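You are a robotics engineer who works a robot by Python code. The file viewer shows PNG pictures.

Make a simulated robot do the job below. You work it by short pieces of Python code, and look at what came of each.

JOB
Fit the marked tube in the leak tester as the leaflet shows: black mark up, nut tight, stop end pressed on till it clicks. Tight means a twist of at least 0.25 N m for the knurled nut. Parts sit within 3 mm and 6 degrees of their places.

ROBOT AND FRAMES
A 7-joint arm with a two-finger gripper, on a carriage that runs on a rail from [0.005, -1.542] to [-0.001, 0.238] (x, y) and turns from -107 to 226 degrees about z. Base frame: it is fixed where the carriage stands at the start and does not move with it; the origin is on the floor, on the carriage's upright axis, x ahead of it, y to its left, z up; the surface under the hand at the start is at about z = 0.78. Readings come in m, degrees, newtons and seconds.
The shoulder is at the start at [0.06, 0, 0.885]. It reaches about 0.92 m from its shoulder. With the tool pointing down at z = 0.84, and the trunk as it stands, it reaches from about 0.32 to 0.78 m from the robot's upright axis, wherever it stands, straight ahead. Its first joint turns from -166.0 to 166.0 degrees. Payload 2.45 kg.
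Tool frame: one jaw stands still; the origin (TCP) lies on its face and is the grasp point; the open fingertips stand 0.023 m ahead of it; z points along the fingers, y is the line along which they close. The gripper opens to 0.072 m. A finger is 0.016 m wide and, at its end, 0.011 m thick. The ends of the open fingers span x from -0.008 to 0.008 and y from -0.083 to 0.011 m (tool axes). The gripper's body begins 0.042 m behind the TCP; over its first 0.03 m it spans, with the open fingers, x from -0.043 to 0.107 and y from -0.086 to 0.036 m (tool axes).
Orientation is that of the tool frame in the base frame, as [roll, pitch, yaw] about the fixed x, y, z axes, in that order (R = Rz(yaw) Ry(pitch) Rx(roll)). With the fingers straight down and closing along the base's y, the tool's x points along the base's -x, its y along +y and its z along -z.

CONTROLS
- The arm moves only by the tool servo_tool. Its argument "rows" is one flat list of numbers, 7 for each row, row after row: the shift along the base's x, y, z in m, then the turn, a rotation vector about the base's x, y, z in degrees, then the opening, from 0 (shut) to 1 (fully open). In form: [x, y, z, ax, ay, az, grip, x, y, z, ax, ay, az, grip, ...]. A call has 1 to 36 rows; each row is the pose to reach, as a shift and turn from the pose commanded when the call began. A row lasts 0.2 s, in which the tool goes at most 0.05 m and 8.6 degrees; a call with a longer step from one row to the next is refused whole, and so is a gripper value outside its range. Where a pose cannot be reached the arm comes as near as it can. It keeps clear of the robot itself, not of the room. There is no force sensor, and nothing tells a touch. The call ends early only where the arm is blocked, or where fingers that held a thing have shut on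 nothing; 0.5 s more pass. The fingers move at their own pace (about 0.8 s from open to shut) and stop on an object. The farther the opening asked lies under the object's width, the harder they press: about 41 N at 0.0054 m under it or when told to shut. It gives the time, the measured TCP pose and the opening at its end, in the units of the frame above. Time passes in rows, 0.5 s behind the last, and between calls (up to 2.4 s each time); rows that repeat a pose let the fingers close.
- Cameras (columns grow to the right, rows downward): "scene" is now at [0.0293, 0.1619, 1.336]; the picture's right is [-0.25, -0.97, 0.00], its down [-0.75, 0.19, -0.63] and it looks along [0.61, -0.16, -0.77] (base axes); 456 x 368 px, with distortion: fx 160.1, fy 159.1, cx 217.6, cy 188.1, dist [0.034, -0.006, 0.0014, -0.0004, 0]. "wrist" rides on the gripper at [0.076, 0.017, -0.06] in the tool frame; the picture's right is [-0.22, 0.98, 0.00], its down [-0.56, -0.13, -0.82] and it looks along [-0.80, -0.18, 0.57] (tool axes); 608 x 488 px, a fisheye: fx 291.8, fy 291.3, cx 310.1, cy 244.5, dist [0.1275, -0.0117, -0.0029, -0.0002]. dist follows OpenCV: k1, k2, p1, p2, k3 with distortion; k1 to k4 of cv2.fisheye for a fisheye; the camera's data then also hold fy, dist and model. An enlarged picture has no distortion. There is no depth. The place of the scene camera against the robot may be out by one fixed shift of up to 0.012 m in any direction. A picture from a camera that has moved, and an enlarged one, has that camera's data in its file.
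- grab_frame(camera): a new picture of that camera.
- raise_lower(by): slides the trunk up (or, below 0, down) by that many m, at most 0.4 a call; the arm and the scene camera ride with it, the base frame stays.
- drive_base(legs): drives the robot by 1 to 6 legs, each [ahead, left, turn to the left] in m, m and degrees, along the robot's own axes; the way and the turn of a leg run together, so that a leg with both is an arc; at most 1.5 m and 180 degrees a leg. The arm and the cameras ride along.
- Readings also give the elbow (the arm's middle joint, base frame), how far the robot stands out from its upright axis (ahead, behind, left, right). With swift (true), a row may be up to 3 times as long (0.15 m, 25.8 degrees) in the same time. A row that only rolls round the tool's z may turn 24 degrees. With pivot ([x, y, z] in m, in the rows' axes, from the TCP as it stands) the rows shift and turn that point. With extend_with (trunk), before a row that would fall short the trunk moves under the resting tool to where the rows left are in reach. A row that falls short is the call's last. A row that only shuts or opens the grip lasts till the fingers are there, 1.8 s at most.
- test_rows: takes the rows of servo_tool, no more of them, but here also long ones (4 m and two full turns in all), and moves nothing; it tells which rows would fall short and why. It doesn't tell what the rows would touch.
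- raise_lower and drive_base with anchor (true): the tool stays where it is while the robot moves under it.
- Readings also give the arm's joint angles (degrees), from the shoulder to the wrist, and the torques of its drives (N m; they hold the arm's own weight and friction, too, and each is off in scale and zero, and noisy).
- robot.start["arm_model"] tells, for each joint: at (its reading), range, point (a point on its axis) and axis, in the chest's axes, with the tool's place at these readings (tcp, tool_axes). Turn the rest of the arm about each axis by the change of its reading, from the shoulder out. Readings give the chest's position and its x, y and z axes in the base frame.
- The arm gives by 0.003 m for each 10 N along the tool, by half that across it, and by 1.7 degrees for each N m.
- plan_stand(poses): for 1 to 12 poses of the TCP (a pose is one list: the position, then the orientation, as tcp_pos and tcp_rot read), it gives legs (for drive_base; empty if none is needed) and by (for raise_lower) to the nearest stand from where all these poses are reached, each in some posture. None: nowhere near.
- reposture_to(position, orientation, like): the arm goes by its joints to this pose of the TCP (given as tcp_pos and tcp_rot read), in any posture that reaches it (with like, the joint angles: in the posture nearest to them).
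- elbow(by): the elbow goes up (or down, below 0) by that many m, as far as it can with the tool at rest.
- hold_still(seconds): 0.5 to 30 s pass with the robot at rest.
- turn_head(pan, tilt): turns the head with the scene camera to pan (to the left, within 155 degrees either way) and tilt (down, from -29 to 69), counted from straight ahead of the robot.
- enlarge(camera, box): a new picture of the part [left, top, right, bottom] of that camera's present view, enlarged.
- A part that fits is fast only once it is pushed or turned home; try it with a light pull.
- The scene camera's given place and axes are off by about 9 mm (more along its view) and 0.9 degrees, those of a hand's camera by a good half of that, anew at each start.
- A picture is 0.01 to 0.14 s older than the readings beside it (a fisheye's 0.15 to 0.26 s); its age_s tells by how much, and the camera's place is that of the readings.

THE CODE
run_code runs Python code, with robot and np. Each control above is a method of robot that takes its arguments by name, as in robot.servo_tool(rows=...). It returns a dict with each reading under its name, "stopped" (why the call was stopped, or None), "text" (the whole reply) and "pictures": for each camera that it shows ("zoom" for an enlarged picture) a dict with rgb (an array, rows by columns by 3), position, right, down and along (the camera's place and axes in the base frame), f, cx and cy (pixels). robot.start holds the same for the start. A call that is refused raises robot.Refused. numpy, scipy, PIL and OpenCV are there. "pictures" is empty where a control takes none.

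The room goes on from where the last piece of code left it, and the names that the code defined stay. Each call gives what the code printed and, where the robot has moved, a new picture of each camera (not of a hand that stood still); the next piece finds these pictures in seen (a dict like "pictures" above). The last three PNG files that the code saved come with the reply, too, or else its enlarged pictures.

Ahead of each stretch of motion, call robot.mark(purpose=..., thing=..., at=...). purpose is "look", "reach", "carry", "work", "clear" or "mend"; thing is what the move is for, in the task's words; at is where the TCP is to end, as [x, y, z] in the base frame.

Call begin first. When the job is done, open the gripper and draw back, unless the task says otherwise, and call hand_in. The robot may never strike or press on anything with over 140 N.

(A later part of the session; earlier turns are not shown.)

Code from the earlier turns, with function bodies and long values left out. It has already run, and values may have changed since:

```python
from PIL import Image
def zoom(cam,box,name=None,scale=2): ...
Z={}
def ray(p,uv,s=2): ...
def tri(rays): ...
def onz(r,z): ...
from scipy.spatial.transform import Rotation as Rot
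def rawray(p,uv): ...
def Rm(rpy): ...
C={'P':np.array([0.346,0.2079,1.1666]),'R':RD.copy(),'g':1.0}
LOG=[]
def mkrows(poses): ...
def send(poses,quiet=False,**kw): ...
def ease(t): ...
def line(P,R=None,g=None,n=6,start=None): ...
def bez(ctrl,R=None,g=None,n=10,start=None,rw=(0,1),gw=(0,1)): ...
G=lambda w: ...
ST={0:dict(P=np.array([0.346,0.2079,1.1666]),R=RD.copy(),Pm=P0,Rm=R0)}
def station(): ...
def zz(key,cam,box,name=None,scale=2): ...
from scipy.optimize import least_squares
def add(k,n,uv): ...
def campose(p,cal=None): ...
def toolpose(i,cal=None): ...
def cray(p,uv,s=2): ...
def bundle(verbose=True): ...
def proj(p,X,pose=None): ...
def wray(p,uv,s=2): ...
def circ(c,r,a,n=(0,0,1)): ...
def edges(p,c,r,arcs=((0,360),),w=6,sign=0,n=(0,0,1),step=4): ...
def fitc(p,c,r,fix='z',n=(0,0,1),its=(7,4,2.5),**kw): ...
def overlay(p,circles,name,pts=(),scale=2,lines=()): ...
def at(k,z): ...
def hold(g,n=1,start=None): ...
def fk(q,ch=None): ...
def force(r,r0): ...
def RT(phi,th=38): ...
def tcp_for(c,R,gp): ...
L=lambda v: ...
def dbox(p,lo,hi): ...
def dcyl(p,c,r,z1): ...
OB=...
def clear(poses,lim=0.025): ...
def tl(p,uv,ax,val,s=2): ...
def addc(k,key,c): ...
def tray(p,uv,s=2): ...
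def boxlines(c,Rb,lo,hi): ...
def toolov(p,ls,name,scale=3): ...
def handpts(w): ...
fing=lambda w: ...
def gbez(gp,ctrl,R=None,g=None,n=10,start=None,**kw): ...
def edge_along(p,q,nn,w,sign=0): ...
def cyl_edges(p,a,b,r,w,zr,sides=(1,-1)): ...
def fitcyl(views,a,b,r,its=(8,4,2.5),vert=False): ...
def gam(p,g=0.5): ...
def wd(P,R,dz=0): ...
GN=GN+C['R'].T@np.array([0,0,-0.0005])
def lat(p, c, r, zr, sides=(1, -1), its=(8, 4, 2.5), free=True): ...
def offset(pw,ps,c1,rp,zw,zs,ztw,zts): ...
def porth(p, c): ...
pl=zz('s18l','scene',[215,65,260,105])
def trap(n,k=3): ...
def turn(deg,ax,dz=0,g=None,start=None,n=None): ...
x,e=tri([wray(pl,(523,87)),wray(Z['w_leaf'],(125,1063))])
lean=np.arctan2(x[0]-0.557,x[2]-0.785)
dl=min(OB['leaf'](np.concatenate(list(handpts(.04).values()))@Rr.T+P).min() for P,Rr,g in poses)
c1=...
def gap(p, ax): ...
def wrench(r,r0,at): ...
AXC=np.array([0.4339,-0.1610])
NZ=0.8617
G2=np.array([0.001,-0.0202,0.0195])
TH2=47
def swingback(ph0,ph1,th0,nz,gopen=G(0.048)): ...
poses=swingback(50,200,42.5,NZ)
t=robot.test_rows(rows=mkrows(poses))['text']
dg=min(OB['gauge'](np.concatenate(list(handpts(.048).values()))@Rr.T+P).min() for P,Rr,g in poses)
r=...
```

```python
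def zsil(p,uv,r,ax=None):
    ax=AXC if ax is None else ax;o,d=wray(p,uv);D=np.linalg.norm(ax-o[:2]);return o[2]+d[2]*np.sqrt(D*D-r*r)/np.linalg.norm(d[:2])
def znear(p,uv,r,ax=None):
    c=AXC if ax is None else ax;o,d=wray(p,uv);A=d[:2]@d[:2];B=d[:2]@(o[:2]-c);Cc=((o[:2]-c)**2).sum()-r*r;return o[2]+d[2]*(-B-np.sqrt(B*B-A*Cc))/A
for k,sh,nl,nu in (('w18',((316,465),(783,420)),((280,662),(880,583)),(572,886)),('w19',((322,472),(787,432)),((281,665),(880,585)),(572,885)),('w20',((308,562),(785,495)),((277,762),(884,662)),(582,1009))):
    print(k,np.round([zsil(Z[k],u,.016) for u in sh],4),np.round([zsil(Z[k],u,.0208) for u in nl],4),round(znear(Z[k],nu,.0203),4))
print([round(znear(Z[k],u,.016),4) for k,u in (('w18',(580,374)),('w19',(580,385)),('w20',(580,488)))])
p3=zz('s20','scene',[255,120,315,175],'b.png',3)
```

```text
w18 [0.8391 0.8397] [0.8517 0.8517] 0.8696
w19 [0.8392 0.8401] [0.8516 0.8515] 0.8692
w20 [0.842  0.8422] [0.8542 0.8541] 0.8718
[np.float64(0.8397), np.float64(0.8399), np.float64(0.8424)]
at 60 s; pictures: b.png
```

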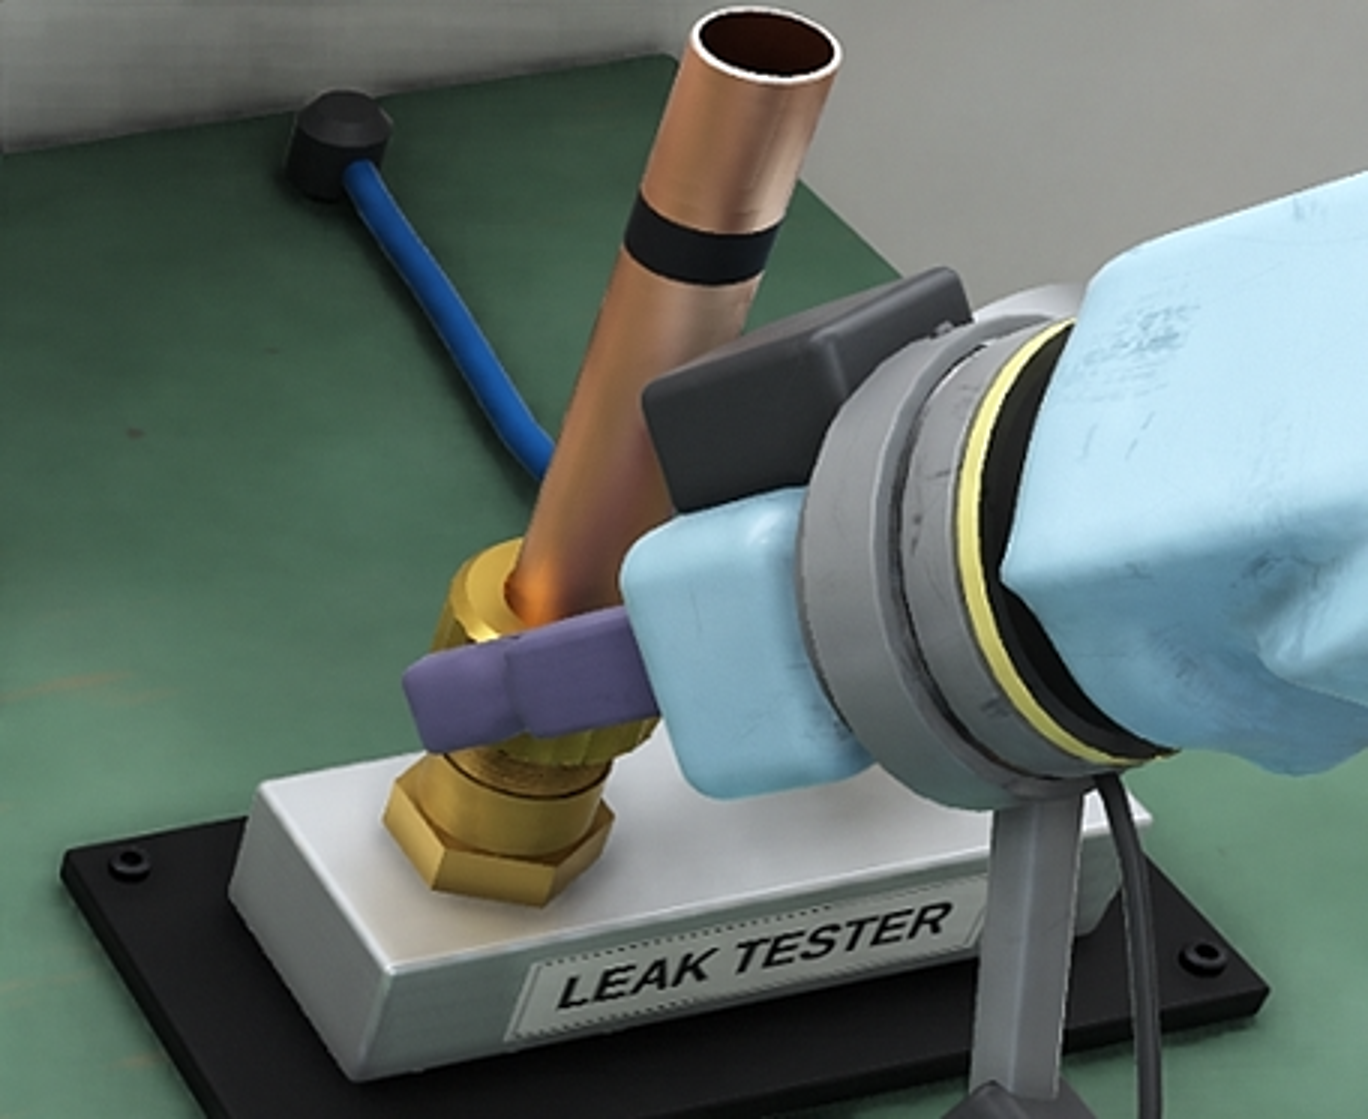

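```python
GG=G(0.0372)
def stroke(deg,dz,tag):
    poses=turn(-deg,AXC,dz=dz,g=GG);t=robot.test_rows(rows=mkrows(poses))['text']
    assert t.startswith('every'),t
    robot.mark(purpose='work',thing='knurled nut',at=L(poses[-1][0]))
    r=send(hold(GG));station();pa=zz(tag+'a','wrist',[170,70,370,270])
    r=send(poses);print(r['elbow']);station();pb=zz(tag+'b','wrist',[170,70,370,270])
    Image.fromarray(np.hstack([gam(pa,.7)['rgb'][150:560,110:480],gam(pb,.7)['rgb'][150:560,110:480]])).resize((1480,820),Image.BICUBIC).save('a.png')
    return r
r=stroke(150,-0.0018,'k2')
```

```text
t 61.2 stopped None cmd [ 0.41423 -0.14666  0.87573] err mm [ 1.2  1.4 -1.5] rot err [-0.13 -0.05  0.25] grip 0.0404
  q [-61.5, -32.5, -77.4, 133.2, -7.4, 19.9, -47.9] tau [0.56, 5.55, 6.63, -6.48, 0.03, -0.7, -0.25] chest [0.0014, -0.0001, 0.7846]
t 68.0 stopped None cmd [ 0.4581  -0.16358  0.87393] err mm [-1.9 -0.3  0.3] rot err [ 0.13  0.16 -0.02] grip 0.0404
  q [140.7, -69.9, 76.5, 100.0, -3.4, 94.1, 37.7] tau [-1.27, 14.04, -12.49, -3.42, -0.4, -0.01, 0.17] chest [0.0014, -0.0003, 0.7846]
[0.375, 0.212, 0.9324]
at 68 s; pictures: scene, wrist, a.png
```

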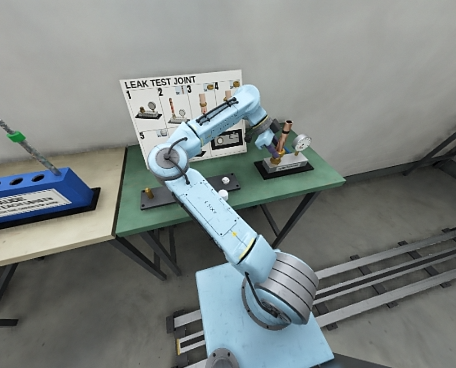

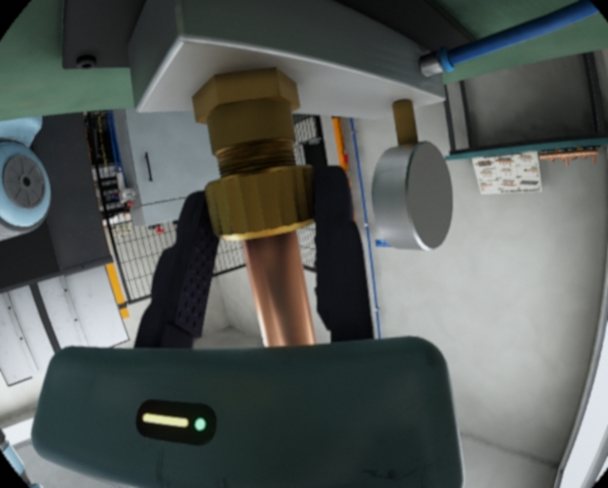

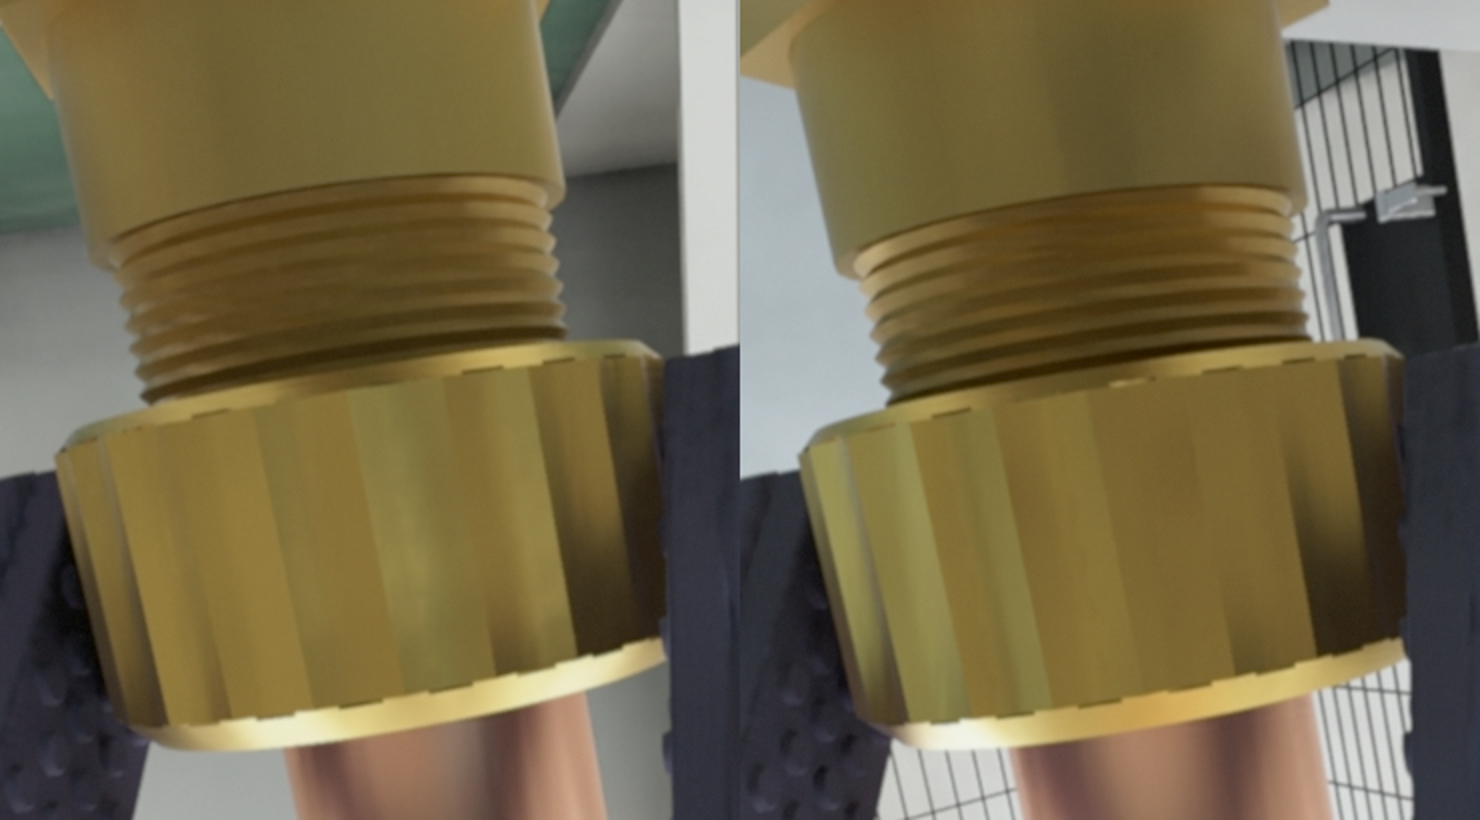

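```python
def ik(P,R,q0,j5=None):
    def res(q):
        p,Rt,_,_=fk(q);return np.r_[1000*(p-P),5*Rot.from_matrix(Rt@R.T).as_rotvec(degrees=True),(q[4]-j5) if j5 is not None else 0,0.001*(q-q0)]
    return least_squares(res,q0).x
q=np.array(r['joint angles'],float)
for ph in (50,65,80,100,120):
    R_=RT(ph,45);q=ik(tcp_for([*AXC,0.861],R_,G2),R_,q,-3);print(ph,np.round(q),fk(q)[3][3],fk(q)[2][3:,3])
TH2=45;G2=np.array([0.001,-0.0202,0.0200]);NZ=0.8617
poses=swingback(50,200,47,NZ);clear(poses);t=robot.test_rows(rows=mkrows(poses))['text'];print(t)
if t.startswith('every'):
    robot.mark(purpose='work',thing='knurled nut',at=L(poses[-1][0]))
    rg=r;r=send(hold(G(0.048)));print('wrench',wrench(rg,r,[*AXC,NZ]))
    r=send(poses);print(r['elbow'])
    r=stroke(150,-0.0018,'k3')
```

```text
50 [141. -68.  77. 100.  -3.  94.  38.] [0.37257 0.20764 0.94318] [ 0.41923  0.05579 -0.90616]
65 [133. -59.  84. 106.  -3.  75.  45.] [0.32268 0.22445 1.00071] [ 0.43645  0.30049 -0.84807]
80 [127. -51.  86. 113.  -3.  58.  46.] [0.27615 0.22767 1.04469] [ 0.43005  0.46821 -0.77191]
100 [118. -41.  86. 121.  -3.  38.  43.] [0.21706 0.21224 1.09547] [ 0.41371  0.6386  -0.64887]
120 [110. -29.  83. 129.  -3.  21.  35.] [0.16159 0.17092 1.14097] [ 0.39967  0.77534 -0.48899]
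{('fix', 'tube'): (0.0083, 19), ('fix', 'port'): (0.0047, 19), ('mov', 'tube'): (0.0125, 1), ('mov', 'port'): (0.0087, 1), ('body', 'tube'): (0.0185, 10), ('cam', 'leaf'): (0.0236, 0), ('box', 'tube'): (0.0057, 19), ('ring', 'tube'): (0.0228, 9), ('mov', 'gauge'): (0.0191, 19), ('body', 'gauge'): (0.017, 19)}
every row is in reach
t 68.6 stopped None cmd [ 0.4581  -0.16358  0.87393] err mm [1.2 1.1 1.1] rot err [-0.03  0.12 -0.27] grip 0.0477
  q [140.7, -69.8, 76.5, 99.7, -3.4, 94.4, 38.0] tau [0.4, 14.11, -12.7, -2.36, -0.55, -0.87, -0.15] chest [0.0014, -0.0, 0.7846]
wrench [ 3.92  4.45  1.82  0.1   0.27 -0.67]
t 74.4 stopped None cmd [ 0.41437 -0.14661  0.87655] err mm [ 0.   1.8 -1.9] rot err [-0.1  -0.14  0.26] grip 0.0477
  q [4.1, -0.8, -34.5, 132.5, 51.9, 48.3, -120.0] tau [1.3, -5.2, -0.15, -6.98, 0.29, 0.22, -0.13] chest [0.0014, -0.0001, 0.7851]
[0.086, -0.0223, 1.1912]
t 75.1 stopped None cmd [ 0.41437 -0.14661  0.87655] err mm [ 0.2  0.4 -1.6] rot err [-0.27 -0.1  -0.08] grip 0.0403
  q [4.2, -0.9, -34.5, 132.6, 52.0, 48.2, -119.9] tau [-0.2, -4.86, 1.38, -5.74, 0.18, 0.91, -0.28] chest [0.0015, -0.0003, 0.7851]
t 80.8 stopped None cmd [ 0.45801 -0.16369  0.87475] err mm [-0.6 -0.   0.8] rot err [0.21 0.1  0.09] grip 0.0403
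  q [139.9, -64.9, 80.5, 100.0, -5.8, 92.1, 42.8] tau [-1.93, 13.14, -10.2, -3.88, 0.04, 0.45, 0.17] chest [0.0013, -0.0003, 0.7846]
[0.3607, 0.2048, 0.9617]
at 81 s; pictures: scene, wrist, a.png
```

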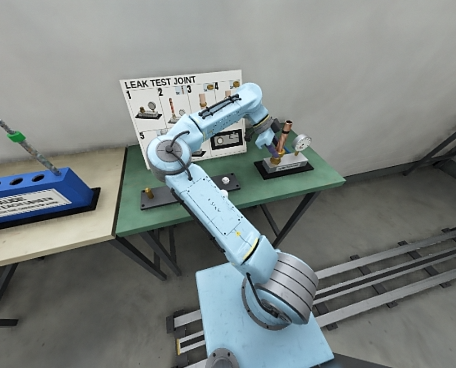

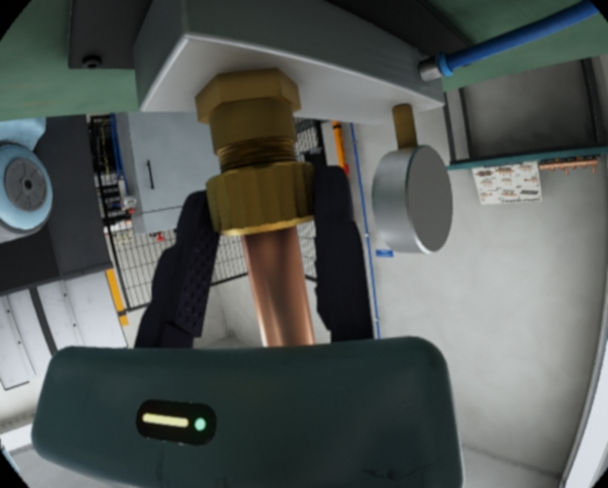

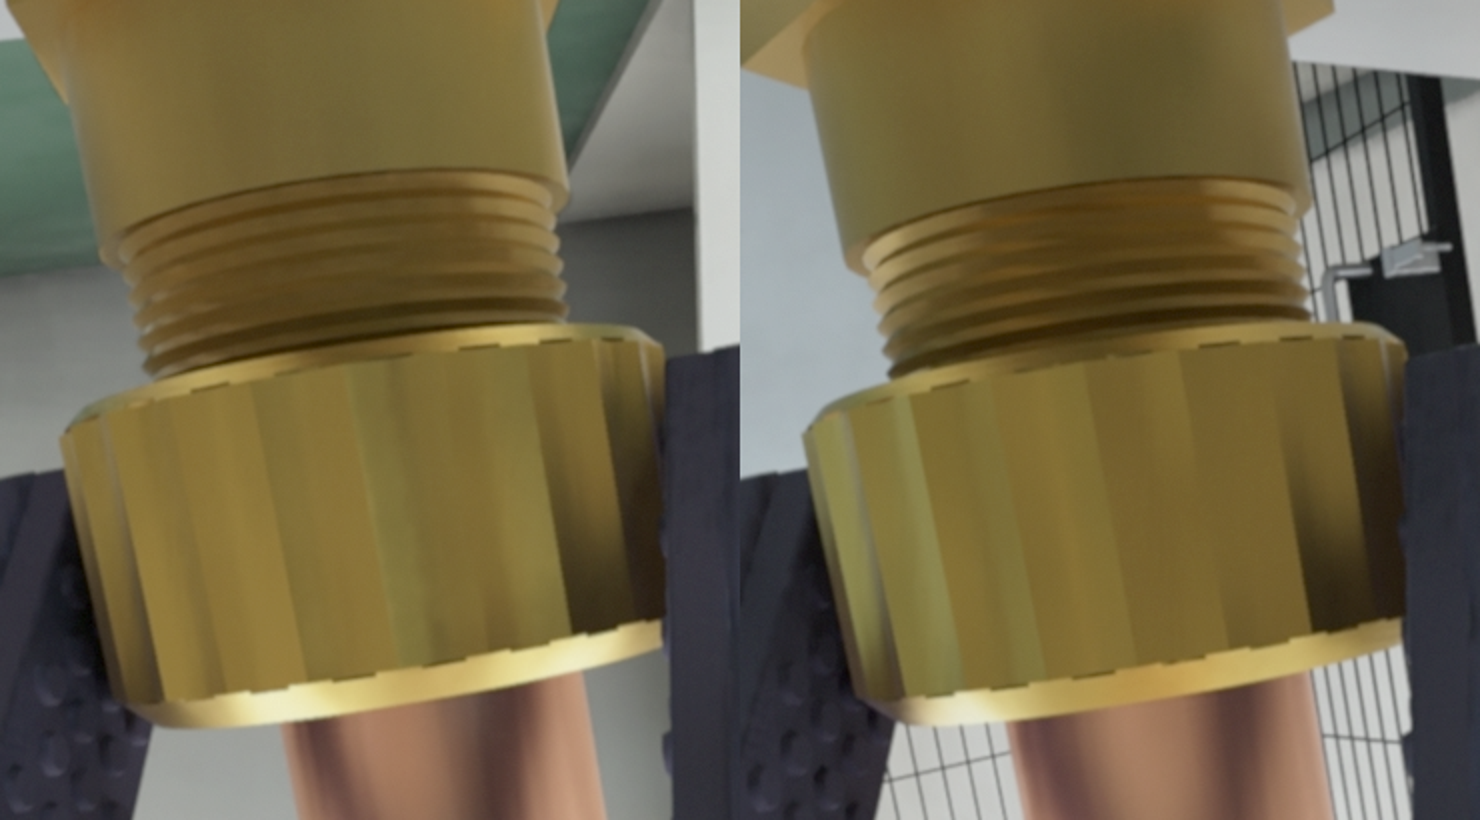

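```python
AXC=np.array([0.4337,-0.1614])
def cycle(tag,ph0=50,ph1=200,deg=150):
    global r,NZ
    NZ-=0.0006
    poses=swingback(ph0,ph1,TH2,NZ);t=robot.test_rows(rows=mkrows(poses))['text'];assert t.startswith('every'),t
    robot.mark(purpose='work',thing='knurled nut',at=L(poses[-1][0]))
    rg=r;r=send(hold(G(0.048)));print('wrench',wrench(rg,r,[*AXC,NZ]))
    r=send(poses);print(r['elbow'])
    r=stroke(deg,-0.0015*deg/150,tag)
cycle('k4')
```

```text
t 81.5 stopped None cmd [ 0.45801 -0.16369  0.87475] err mm [ 1.   2.1 -0.6] rot err [ 0.06 -0.24  0.04] grip 0.0476
  q [139.8, -65.0, 80.5, 99.9, -5.6, 92.1, 43.0] tau [0.29, 13.68, -11.95, -2.11, -0.74, -0.16, -0.19] chest [0.0015, -0.0002, 0.7846]
wrench [ 6.37  3.92 -1.23 -0.27  0.33 -0.39]
t 87.5 stopped None cmd [ 0.41417 -0.14701  0.87595] err mm [ 0.5  1.9 -0.2] rot err [-0.07 -0.02 -0.07] grip 0.0476
  q [-2.5, -0.8, -41.0, 132.5, 52.1, 48.0, -119.7] tau [1.64, -4.85, -0.4, -7.37, 0.4, -0.05, -0.16] chest [0.0001, 0.0003, 0.7856]
[0.0787, -0.0269, 1.1941]
t 88.3 stopped None cmd [ 0.41417 -0.14701  0.87595] err mm [ 0.6  1.7 -0.2] rot err [-0.07 -0.02 -0.07] grip 0.0403
  q [-2.4, -0.8, -41.0, 132.5, 52.1, 48.1, -119.7] tau [0.85, -4.52, 0.24, -6.82, 0.31, 0.22, -0.2] chest [0.0001, 0.0003, 0.7856]
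t 94.2 stopped None cmd [ 0.45781 -0.16409  0.87445] err mm [-0.2  0.6  0.8] rot err [-0.02  0.29 -0.01] grip 0.0403
  q [139.6, -62.8, 82.9, 100.0, -7.7, 90.8, 46.2] tau [-0.97, 13.06, -9.5, -3.26, 0.12, 0.4, 0.09] chest [-0.0, 0.0001, 0.7857]
[0.3601, 0.2036, 0.9752]
at 94 s; pictures: scene, wrist, a.png
```

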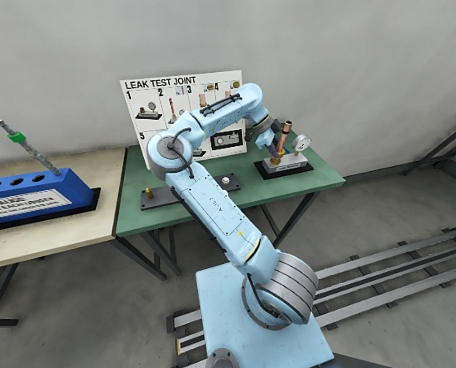

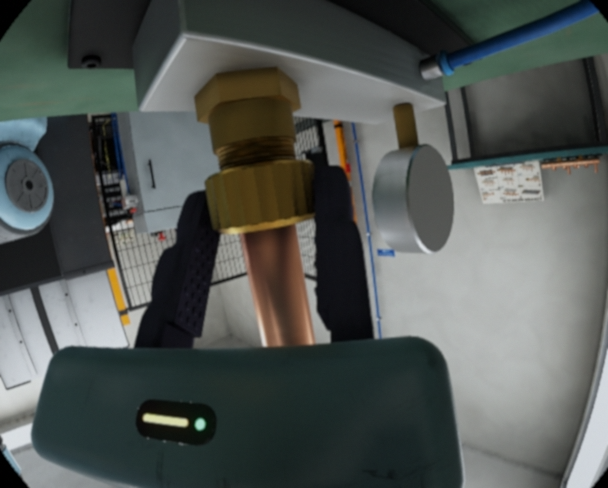

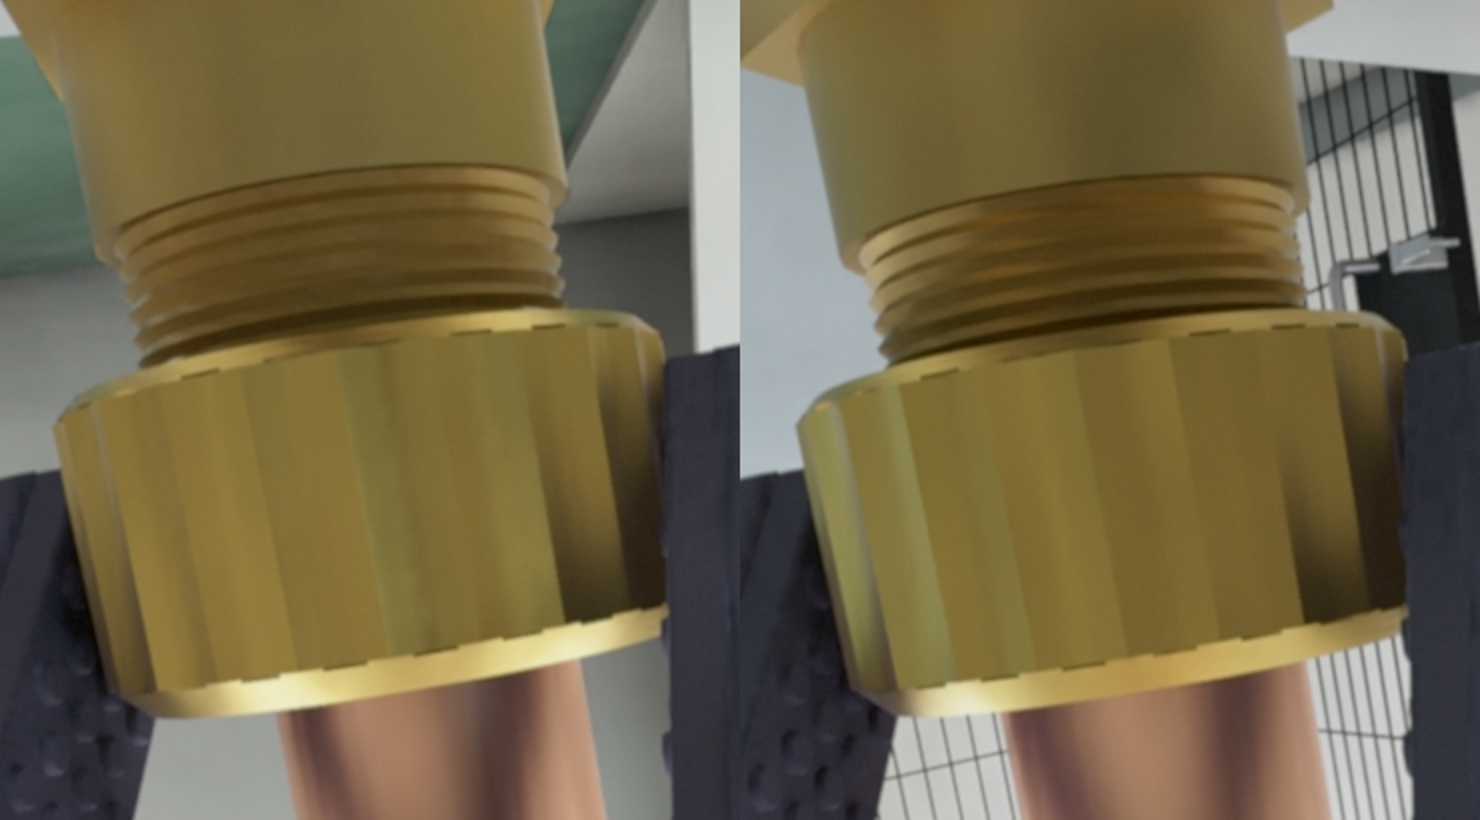

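```python
cycle('k5')
```

```text
t 94.7 stopped None cmd [ 0.45781 -0.16409  0.87445] err mm [ 1.   0.4 -0.1] rot err [-0.05 -0.05 -0.23] grip 0.0476
  q [139.6, -62.8, 82.9, 100.0, -7.5, 90.8, 46.4] tau [0.32, 14.06, -12.25, -3.02, -0.51, -0.75, -0.14] chest [0.0001, 0.0004, 0.7856]
wrench [ 5.25  3.31 -3.55  0.15  0.88 -0.89]
t 100.9 stopped None cmd [ 0.41417 -0.14701  0.87535] err mm [ 0.2  0.2 -0.9] rot err [0.03 0.12 0.17] grip 0.0476
  q [-39.4, -2.6, -76.7, 132.5, 50.6, 45.9, -117.5] tau [1.03, -0.77, 0.63, -7.04, 0.39, 0.18, -0.21] chest [0.0001, 0.0003, 0.7852]
[0.0746, -0.0339, 1.1924]
t 101.6 stopped None cmd [ 0.41417 -0.14701  0.87535] err mm [-0.5  0.8 -0.2] rot err [0.03 0.12 0.17] grip 0.0406
  q [-39.4, -2.2, -77.0, 132.4, 50.8, 46.3, -117.9] tau [1.36, -1.15, 0.59, -6.98, 0.27, -0.02, -0.15] chest [0.0001, 0.0003, 0.7852]
t 107.8 stopped None cmd [ 0.45781 -0.16409  0.87385] err mm [-0.   0.5  0.4] rot err [ 0.17  0.04 -0.24] grip 0.0404
  q [139.5, -61.3, 84.4, 100.0, -9.0, 90.1, 48.3] tau [0.05, 12.99, -10.39, -3.61, -0.12, -0.72, -0.26] chest [0.0007, 0.0009, 0.7839]
[0.3525, 0.2037, 0.9829]
at 108 s; pictures: scene, wrist, a.png
```

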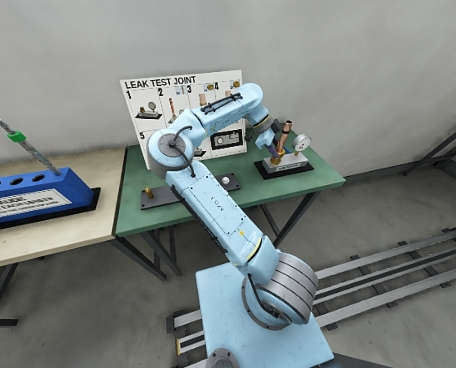

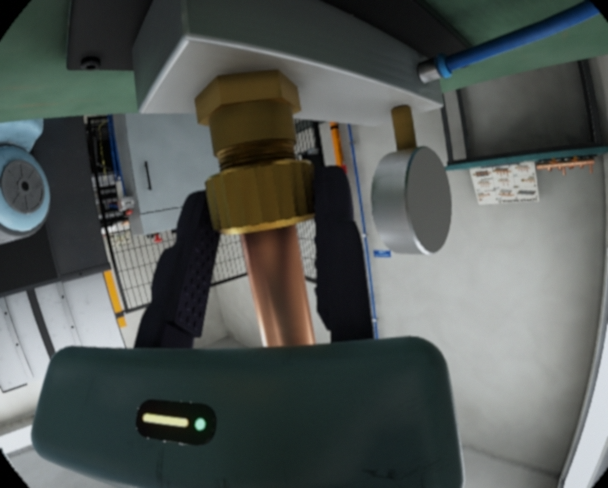

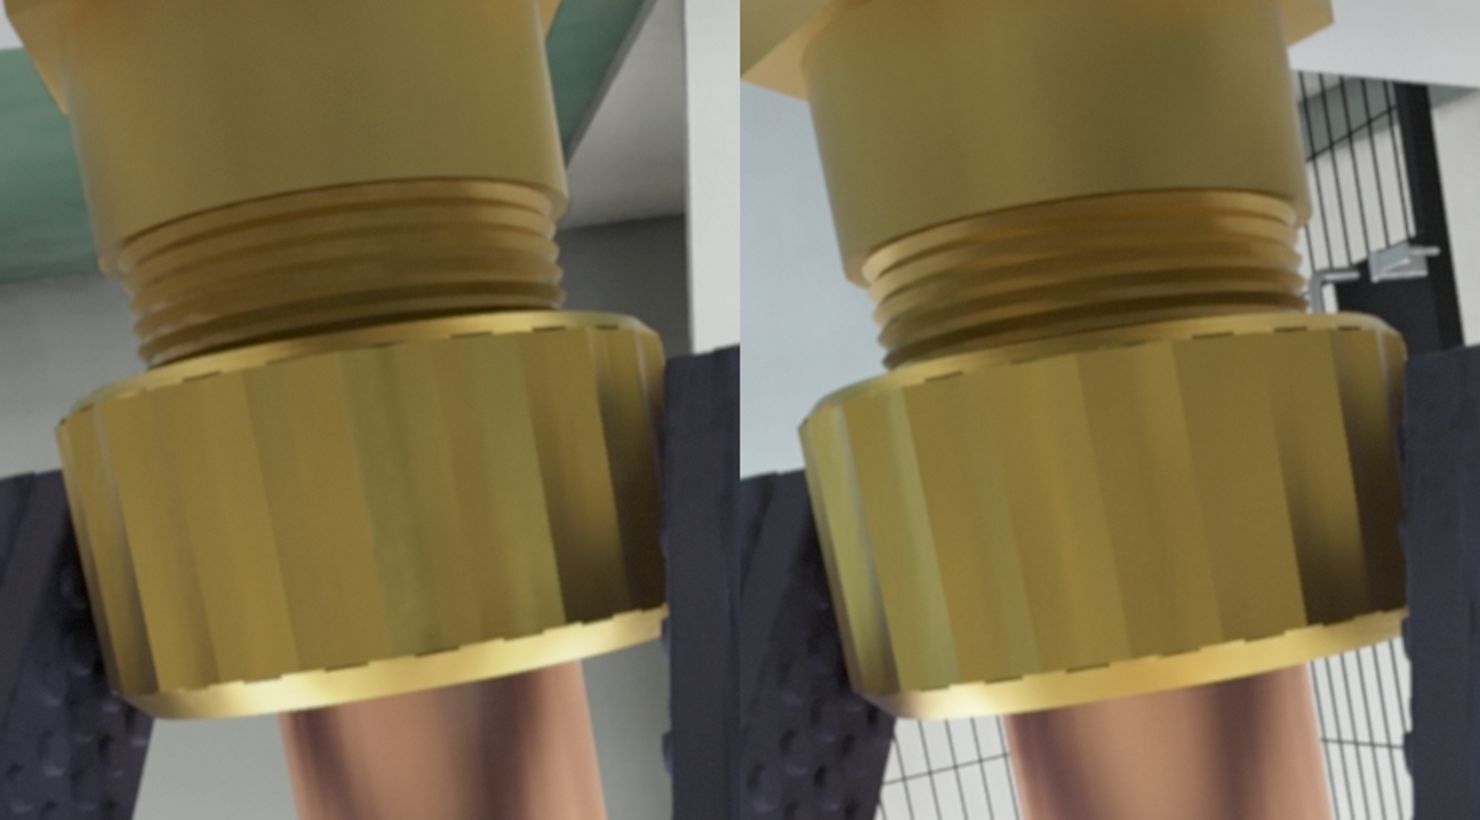

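```python
cycle('k6')
```

```text
t 108.3 stopped None cmd [ 0.45781 -0.16409  0.87385] err mm [0.5 0.8 0.1] rot err [ 0.01  0.17 -0.14] grip 0.0475
  q [139.4, -61.4, 84.3, 100.0, -8.9, 90.1, 48.2] tau [-0.39, 13.25, -11.9, -2.93, -0.5, -0.36, -0.21] chest [0.001, 0.0007, 0.7838]
wrench [ 4.1  -2.76 -2.74  0.02  0.36 -0.14]
t 114.7 stopped None cmd [ 0.41417 -0.14701  0.87475] err mm [-1.8  1.7 -1.9] rot err [-0.17  0.05  0.06] grip 0.0475
  q [-54.1, -15.2, -82.3, 132.9, 38.1, 30.7, -97.5] tau [0.9, 2.7, 3.46, -7.09, 0.18, -0.1, -0.16] chest [0.0009, 0.0007, 0.7842]
[0.0306, -0.1051, 1.1801]
t 115.4 stopped None cmd [ 0.41417 -0.14701  0.87475] err mm [-2.6  1.2 -1.4] rot err [-0.17  0.05 -0.14] grip 0.0404
  q [-53.7, -15.1, -82.0, 132.7, 38.0, 30.8, -97.3] tau [0.15, 3.13, 4.71, -6.27, 0.23, 0.36, -0.15] chest [0.0009, 0.0006, 0.7842]
t 121.8 stopped None cmd [ 0.45781 -0.16409  0.87325] err mm [ 1.7  0.8 -0.7] rot err [ 0.12 -0.01 -0.07] grip 0.0404
  q [139.3, -61.3, 84.3, 100.0, -8.7, 90.1, 48.2] tau [3.03, 13.62, -12.23, -3.68, -0.87, -1.32, -0.25] chest [0.0009, 0.001, 0.7835]
[0.3558, 0.2037, 0.9838]
at 122 s; pictures: scene, wrist, a.png
```

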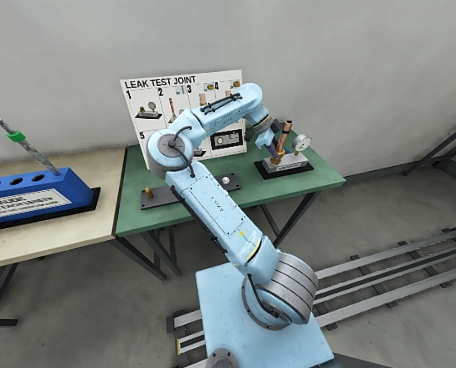

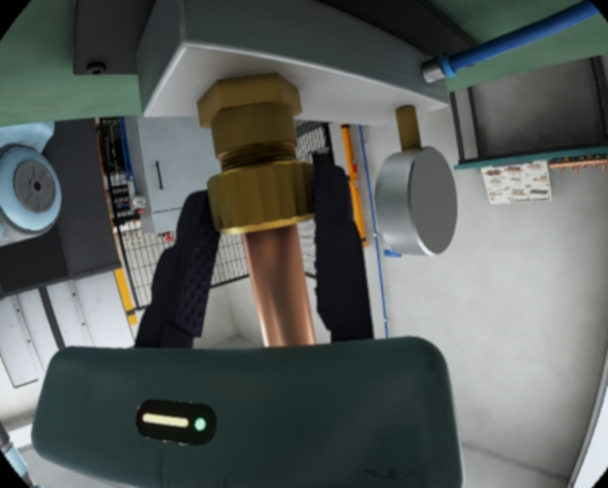

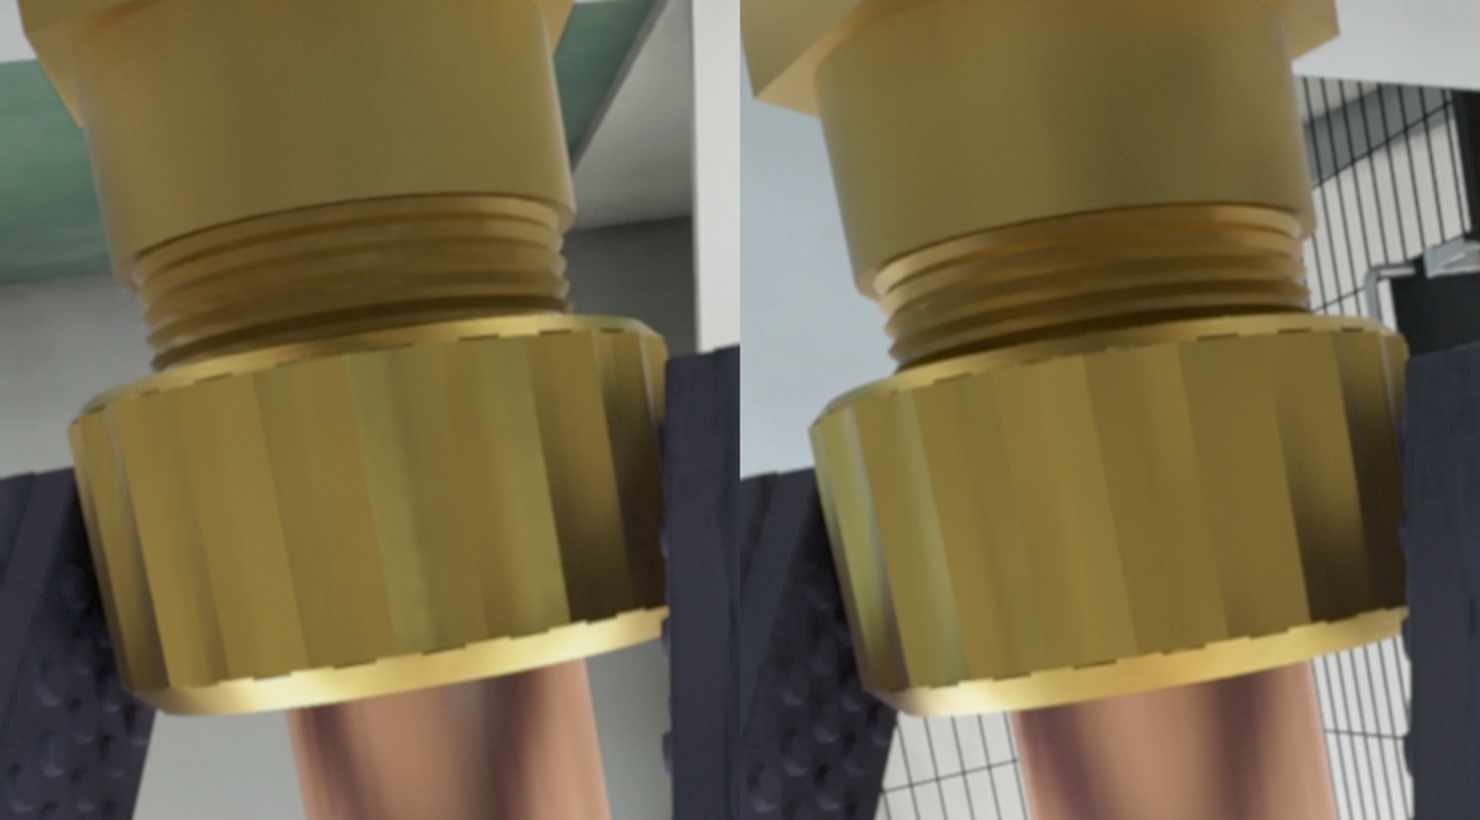

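```python
cycle('k7')
```

```text
t 122.5 stopped None cmd [ 0.45781 -0.16409  0.87325] err mm [0.5 0.6 0.8] rot err [-0.  -0.  -0.3] grip 0.0475
  q [139.5, -61.4, 84.2, 99.9, -8.8, 90.3, 48.2] tau [0.42, 13.48, -11.79, -3.22, -0.57, -0.62, -0.18] chest [0.0009, 0.0008, 0.7836]
wrench [ 3.76 -6.92  0.72  0.45  0.47 -0.61]
t 129.0 stopped None cmd [ 0.41417 -0.14701  0.87415] err mm [-0.5  1.3  1.2] rot err [ 0.03 -0.09  0.3 ] grip 0.0475
  q [-54.8, -16.6, -82.1, 132.5, 35.3, 30.0, -94.5] tau [2.14, 2.83, 3.19, -7.36, 0.15, -0.6, -0.13] chest [0.0008, 0.0009, 0.7838]
[0.027, -0.1133, 1.1748]
t 129.7 stopped None cmd [ 0.41417 -0.14701  0.87415] err mm [0.8 1.8 0.7] rot err [ 0.1  -0.07  0.07] grip 0.0404
  q [-54.9, -16.6, -82.1, 132.5, 35.5, 29.9, -94.3] tau [2.32, 3.29, 1.96, -7.21, 0.11, -0.44, -0.04] chest [0.0009, 0.0009, 0.7838]
t 136.1 stopped None cmd [ 0.45781 -0.16409  0.87265] err mm [-0.1 -0.3  0.8] rot err [-0. -0.  0.] grip 0.0404
  q [139.3, -60.8, 85.0, 100.1, -9.2, 89.5, 49.1] tau [2.04, 12.15, -8.44, -2.28, 0.05, -0.12, -0.1] chest [-0.0, 0.0004, 0.7862]
[0.3527, 0.2025, 0.9871]
at 136 s; pictures: scene, wrist, a.png
```

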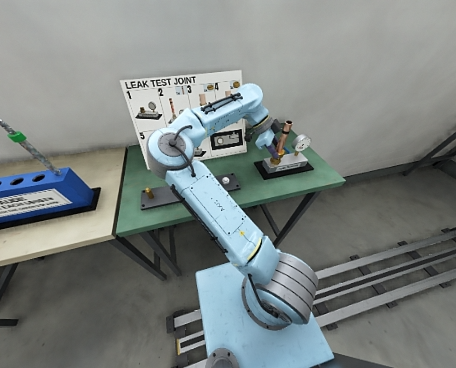

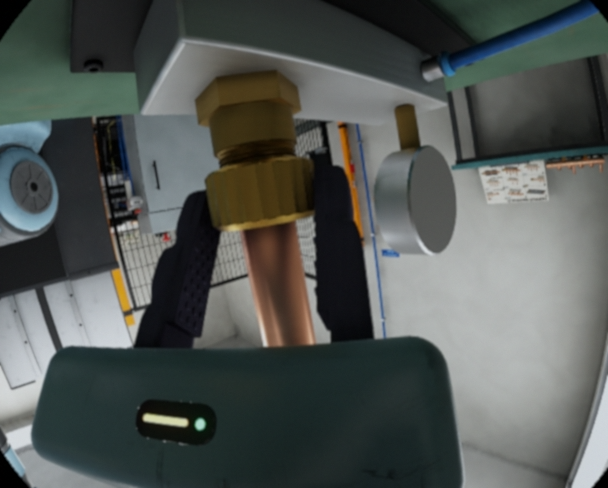

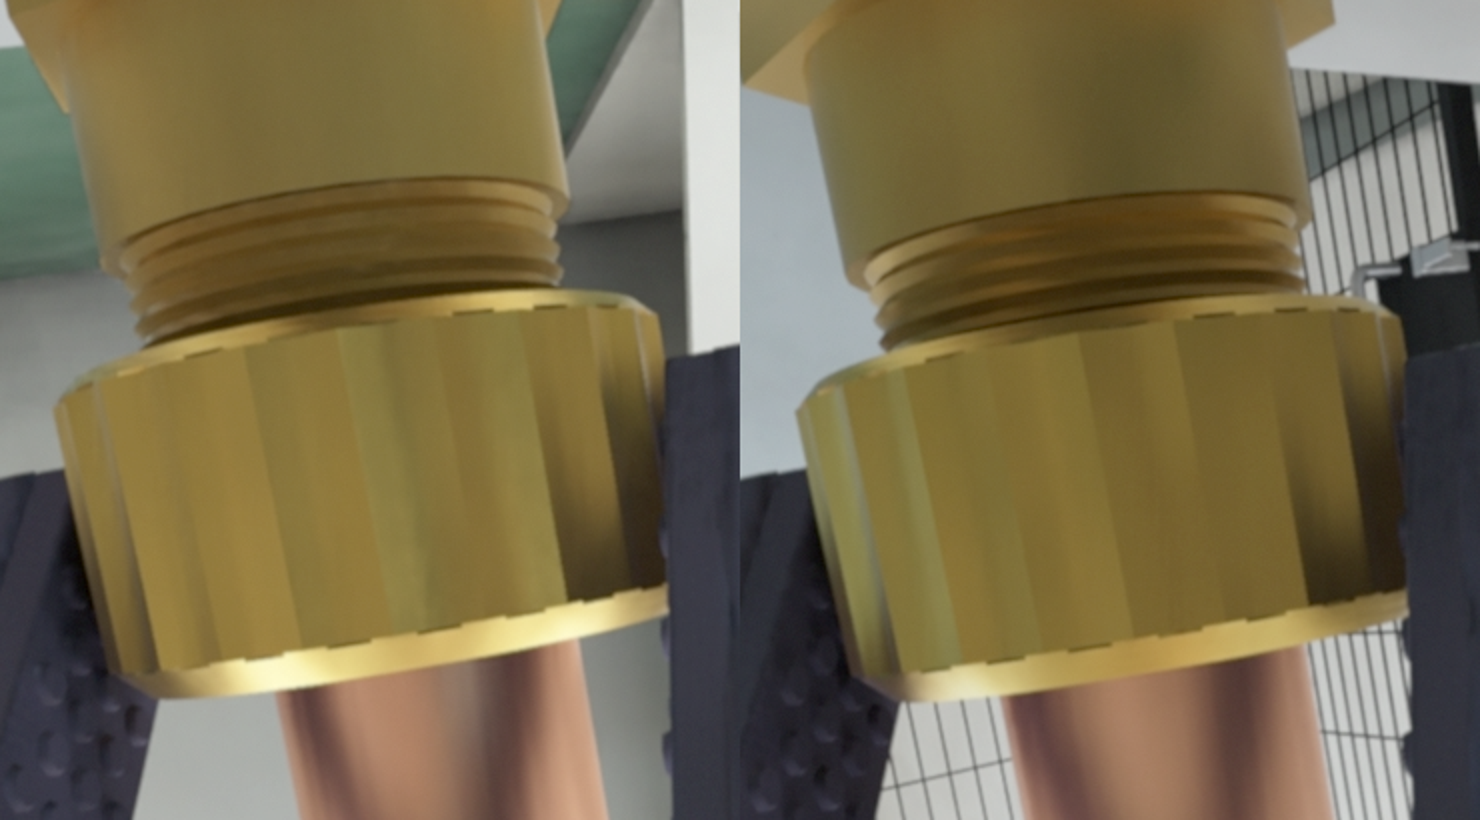

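```python
cycle('k8',deg=45)
```

```text
t 137.0 stopped None cmd [ 0.45781 -0.16409  0.87265] err mm [ 0.5  0.8 -0.8] rot err [-0.  -0.  -0.1] grip 0.0475
  q [139.3, -61.0, 84.9, 100.3, -9.0, 89.4, 49.1] tau [0.22, 13.77, -12.14, -3.58, -0.63, -0.49, -0.2] chest [0.0003, 0.0001, 0.786]
wrench [ 4.56 -4.58 -9.37  0.22  1.1  -0.92]
t 143.2 stopped None cmd [ 0.41417 -0.14701  0.87355] err mm [-1.1  2.1 -0.3] rot err [-0.07 -0.02 -0.07] grip 0.0475
  q [-52.9, -12.8, -82.7, 132.8, 41.7, 33.2, -102.1] tau [0.69, 2.3, 3.13, -7.06, 0.2, 0.0, -0.2] chest [0.0002, 0.0001, 0.7859]
[0.0417, -0.0895, 1.1827]
t 143.9 stopped None cmd [ 0.41417 -0.14701  0.87355] err mm [-0.9  1.3 -0.6] rot err [-0.07 -0.02 -0.07] grip 0.0403
  q [-53.2, -12.8, -83.0, 132.7, 41.7, 33.1, -102.1] tau [0.03, 2.55, 4.6, -6.35, 0.27, 0.46, -0.15] chest [0.0002, -0.0, 0.7859]
t 146.9 stopped None cmd [ 0.43006 -0.13741  0.8731 ] err mm [0.2 0.6 0.8] rot err [-0.12 -0.27  0.8 ] grip 0.0403
  q [61.4, -6.8, 39.9, 137.7, 24.6, 3.0, -21.2] tau [-0.47, -2.59, -0.37, -5.95, 0.17, -0.37, -0.03] chest [0.0003, -0.0, 0.7859]
[0.0728, 0.0285, 1.1894]
at 147 s; pictures: scene, wrist, a.png
```

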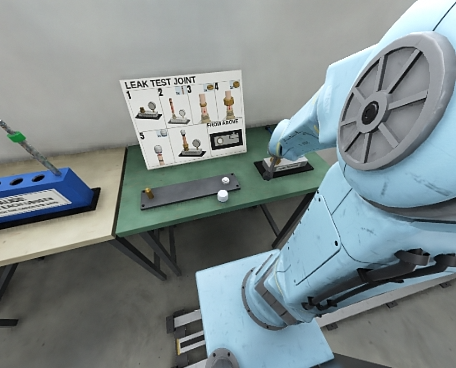

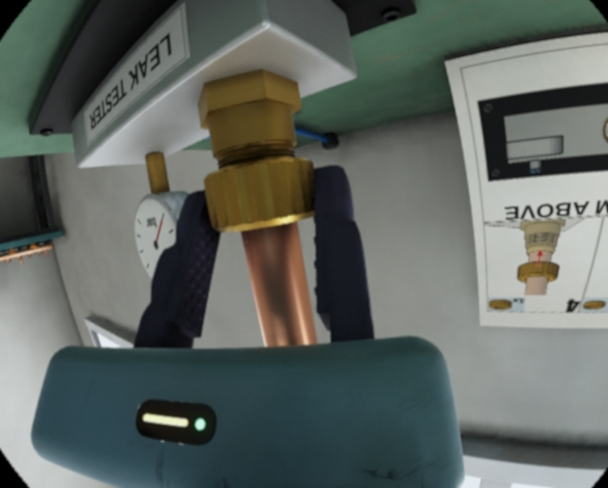

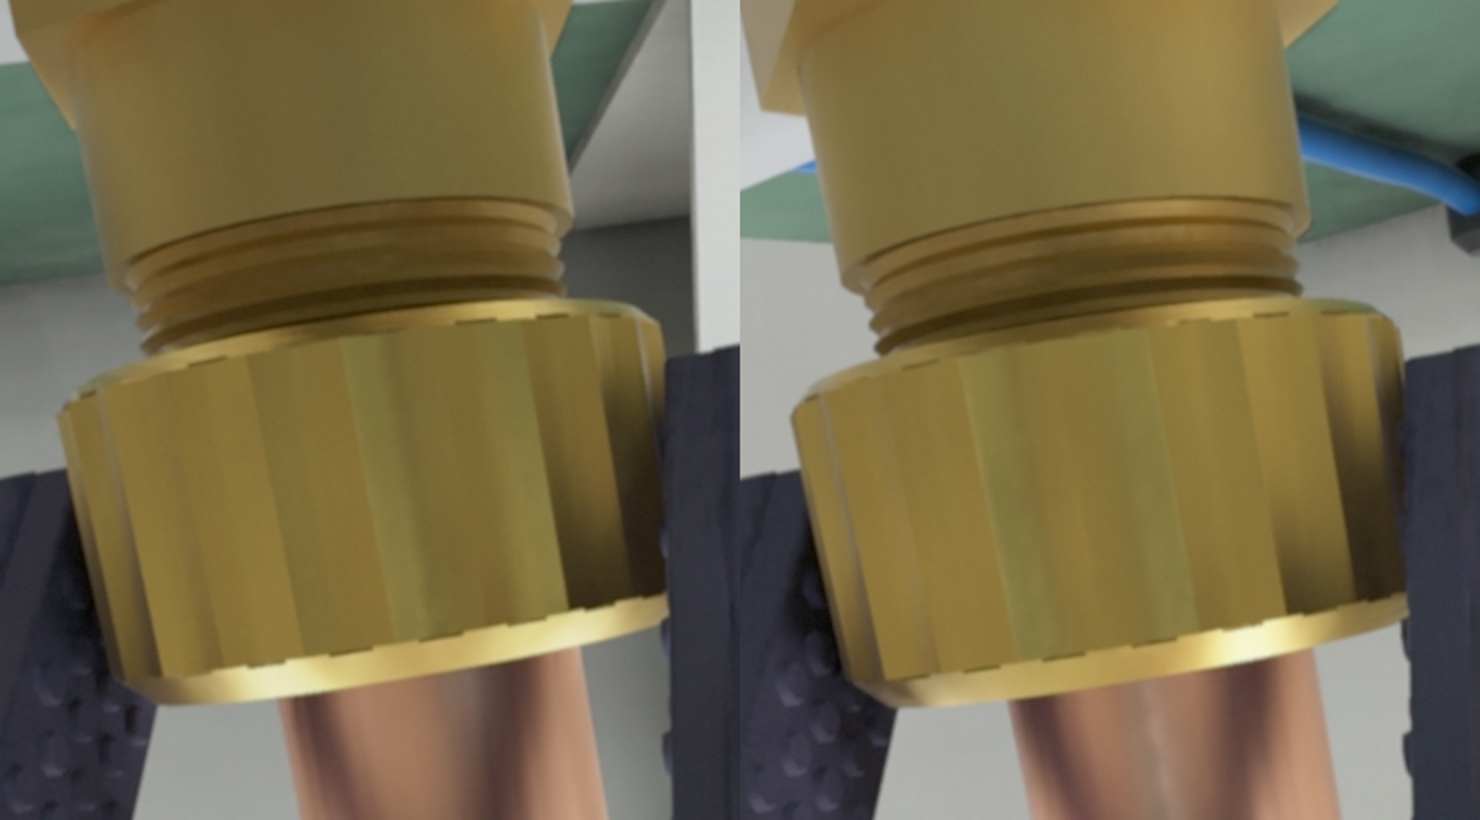

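```python
def pair(ps,name='a.png'):
    im=np.hstack([gam(p,.7)['rgb'][150:560,110:480] for p in ps]);Image.fromarray(im).resize((740*len(ps),820),Image.BICUBIC).save(name)
def avgread(n=8):
    rs=[robot.grab_frame(camera='scene') for _ in range(n)]
    return rs
poses=turn(-12,AXC,g=0,n=5)
robot.mark(purpose='work',thing='knurled nut',at=L(poses[-1][0]))
r=send(hold(0));station();pa=zz('t1a','wrist',[170,70,370,270])
r=send(poses);station();pb=zz('t1b','wrist',[170,70,370,270]);pair([pa,pb])
g=robot.grab_frame(camera='scene');print([k for k in g]);print(g['text'])
```

```text
t 147.5 stopped None cmd [ 0.43006 -0.13741  0.8731 ] err mm [0.2 0.5 0.8] rot err [-0.19 -0.24  0.43] grip 0.0401
  q [61.6, -6.8, 40.1, 137.8, 24.6, 2.8, -21.0] tau [0.91, -3.35, 0.3, -5.66, 0.0, -0.14, 0.06] chest [0.0003, 0.0001, 0.7859]
t 148.8 stopped None cmd [ 0.43513 -0.13718  0.8731 ] err mm [-1.7  1.  -0.3] rot err [-0.06  0.04  0.53] grip 0.0391
  q [95.6, -15.9, 71.6, 136.1, 23.9, 6.8, -8.4] tau [-0.74, 2.52, -2.6, -7.83, 0.23, -0.86, 0.13] chest [-0.0, 0.0003, 0.7859]
['stopped', 'text', 'taken', 'pictures']
taken
at 149 s; pictures: scene, wrist, a.png
```

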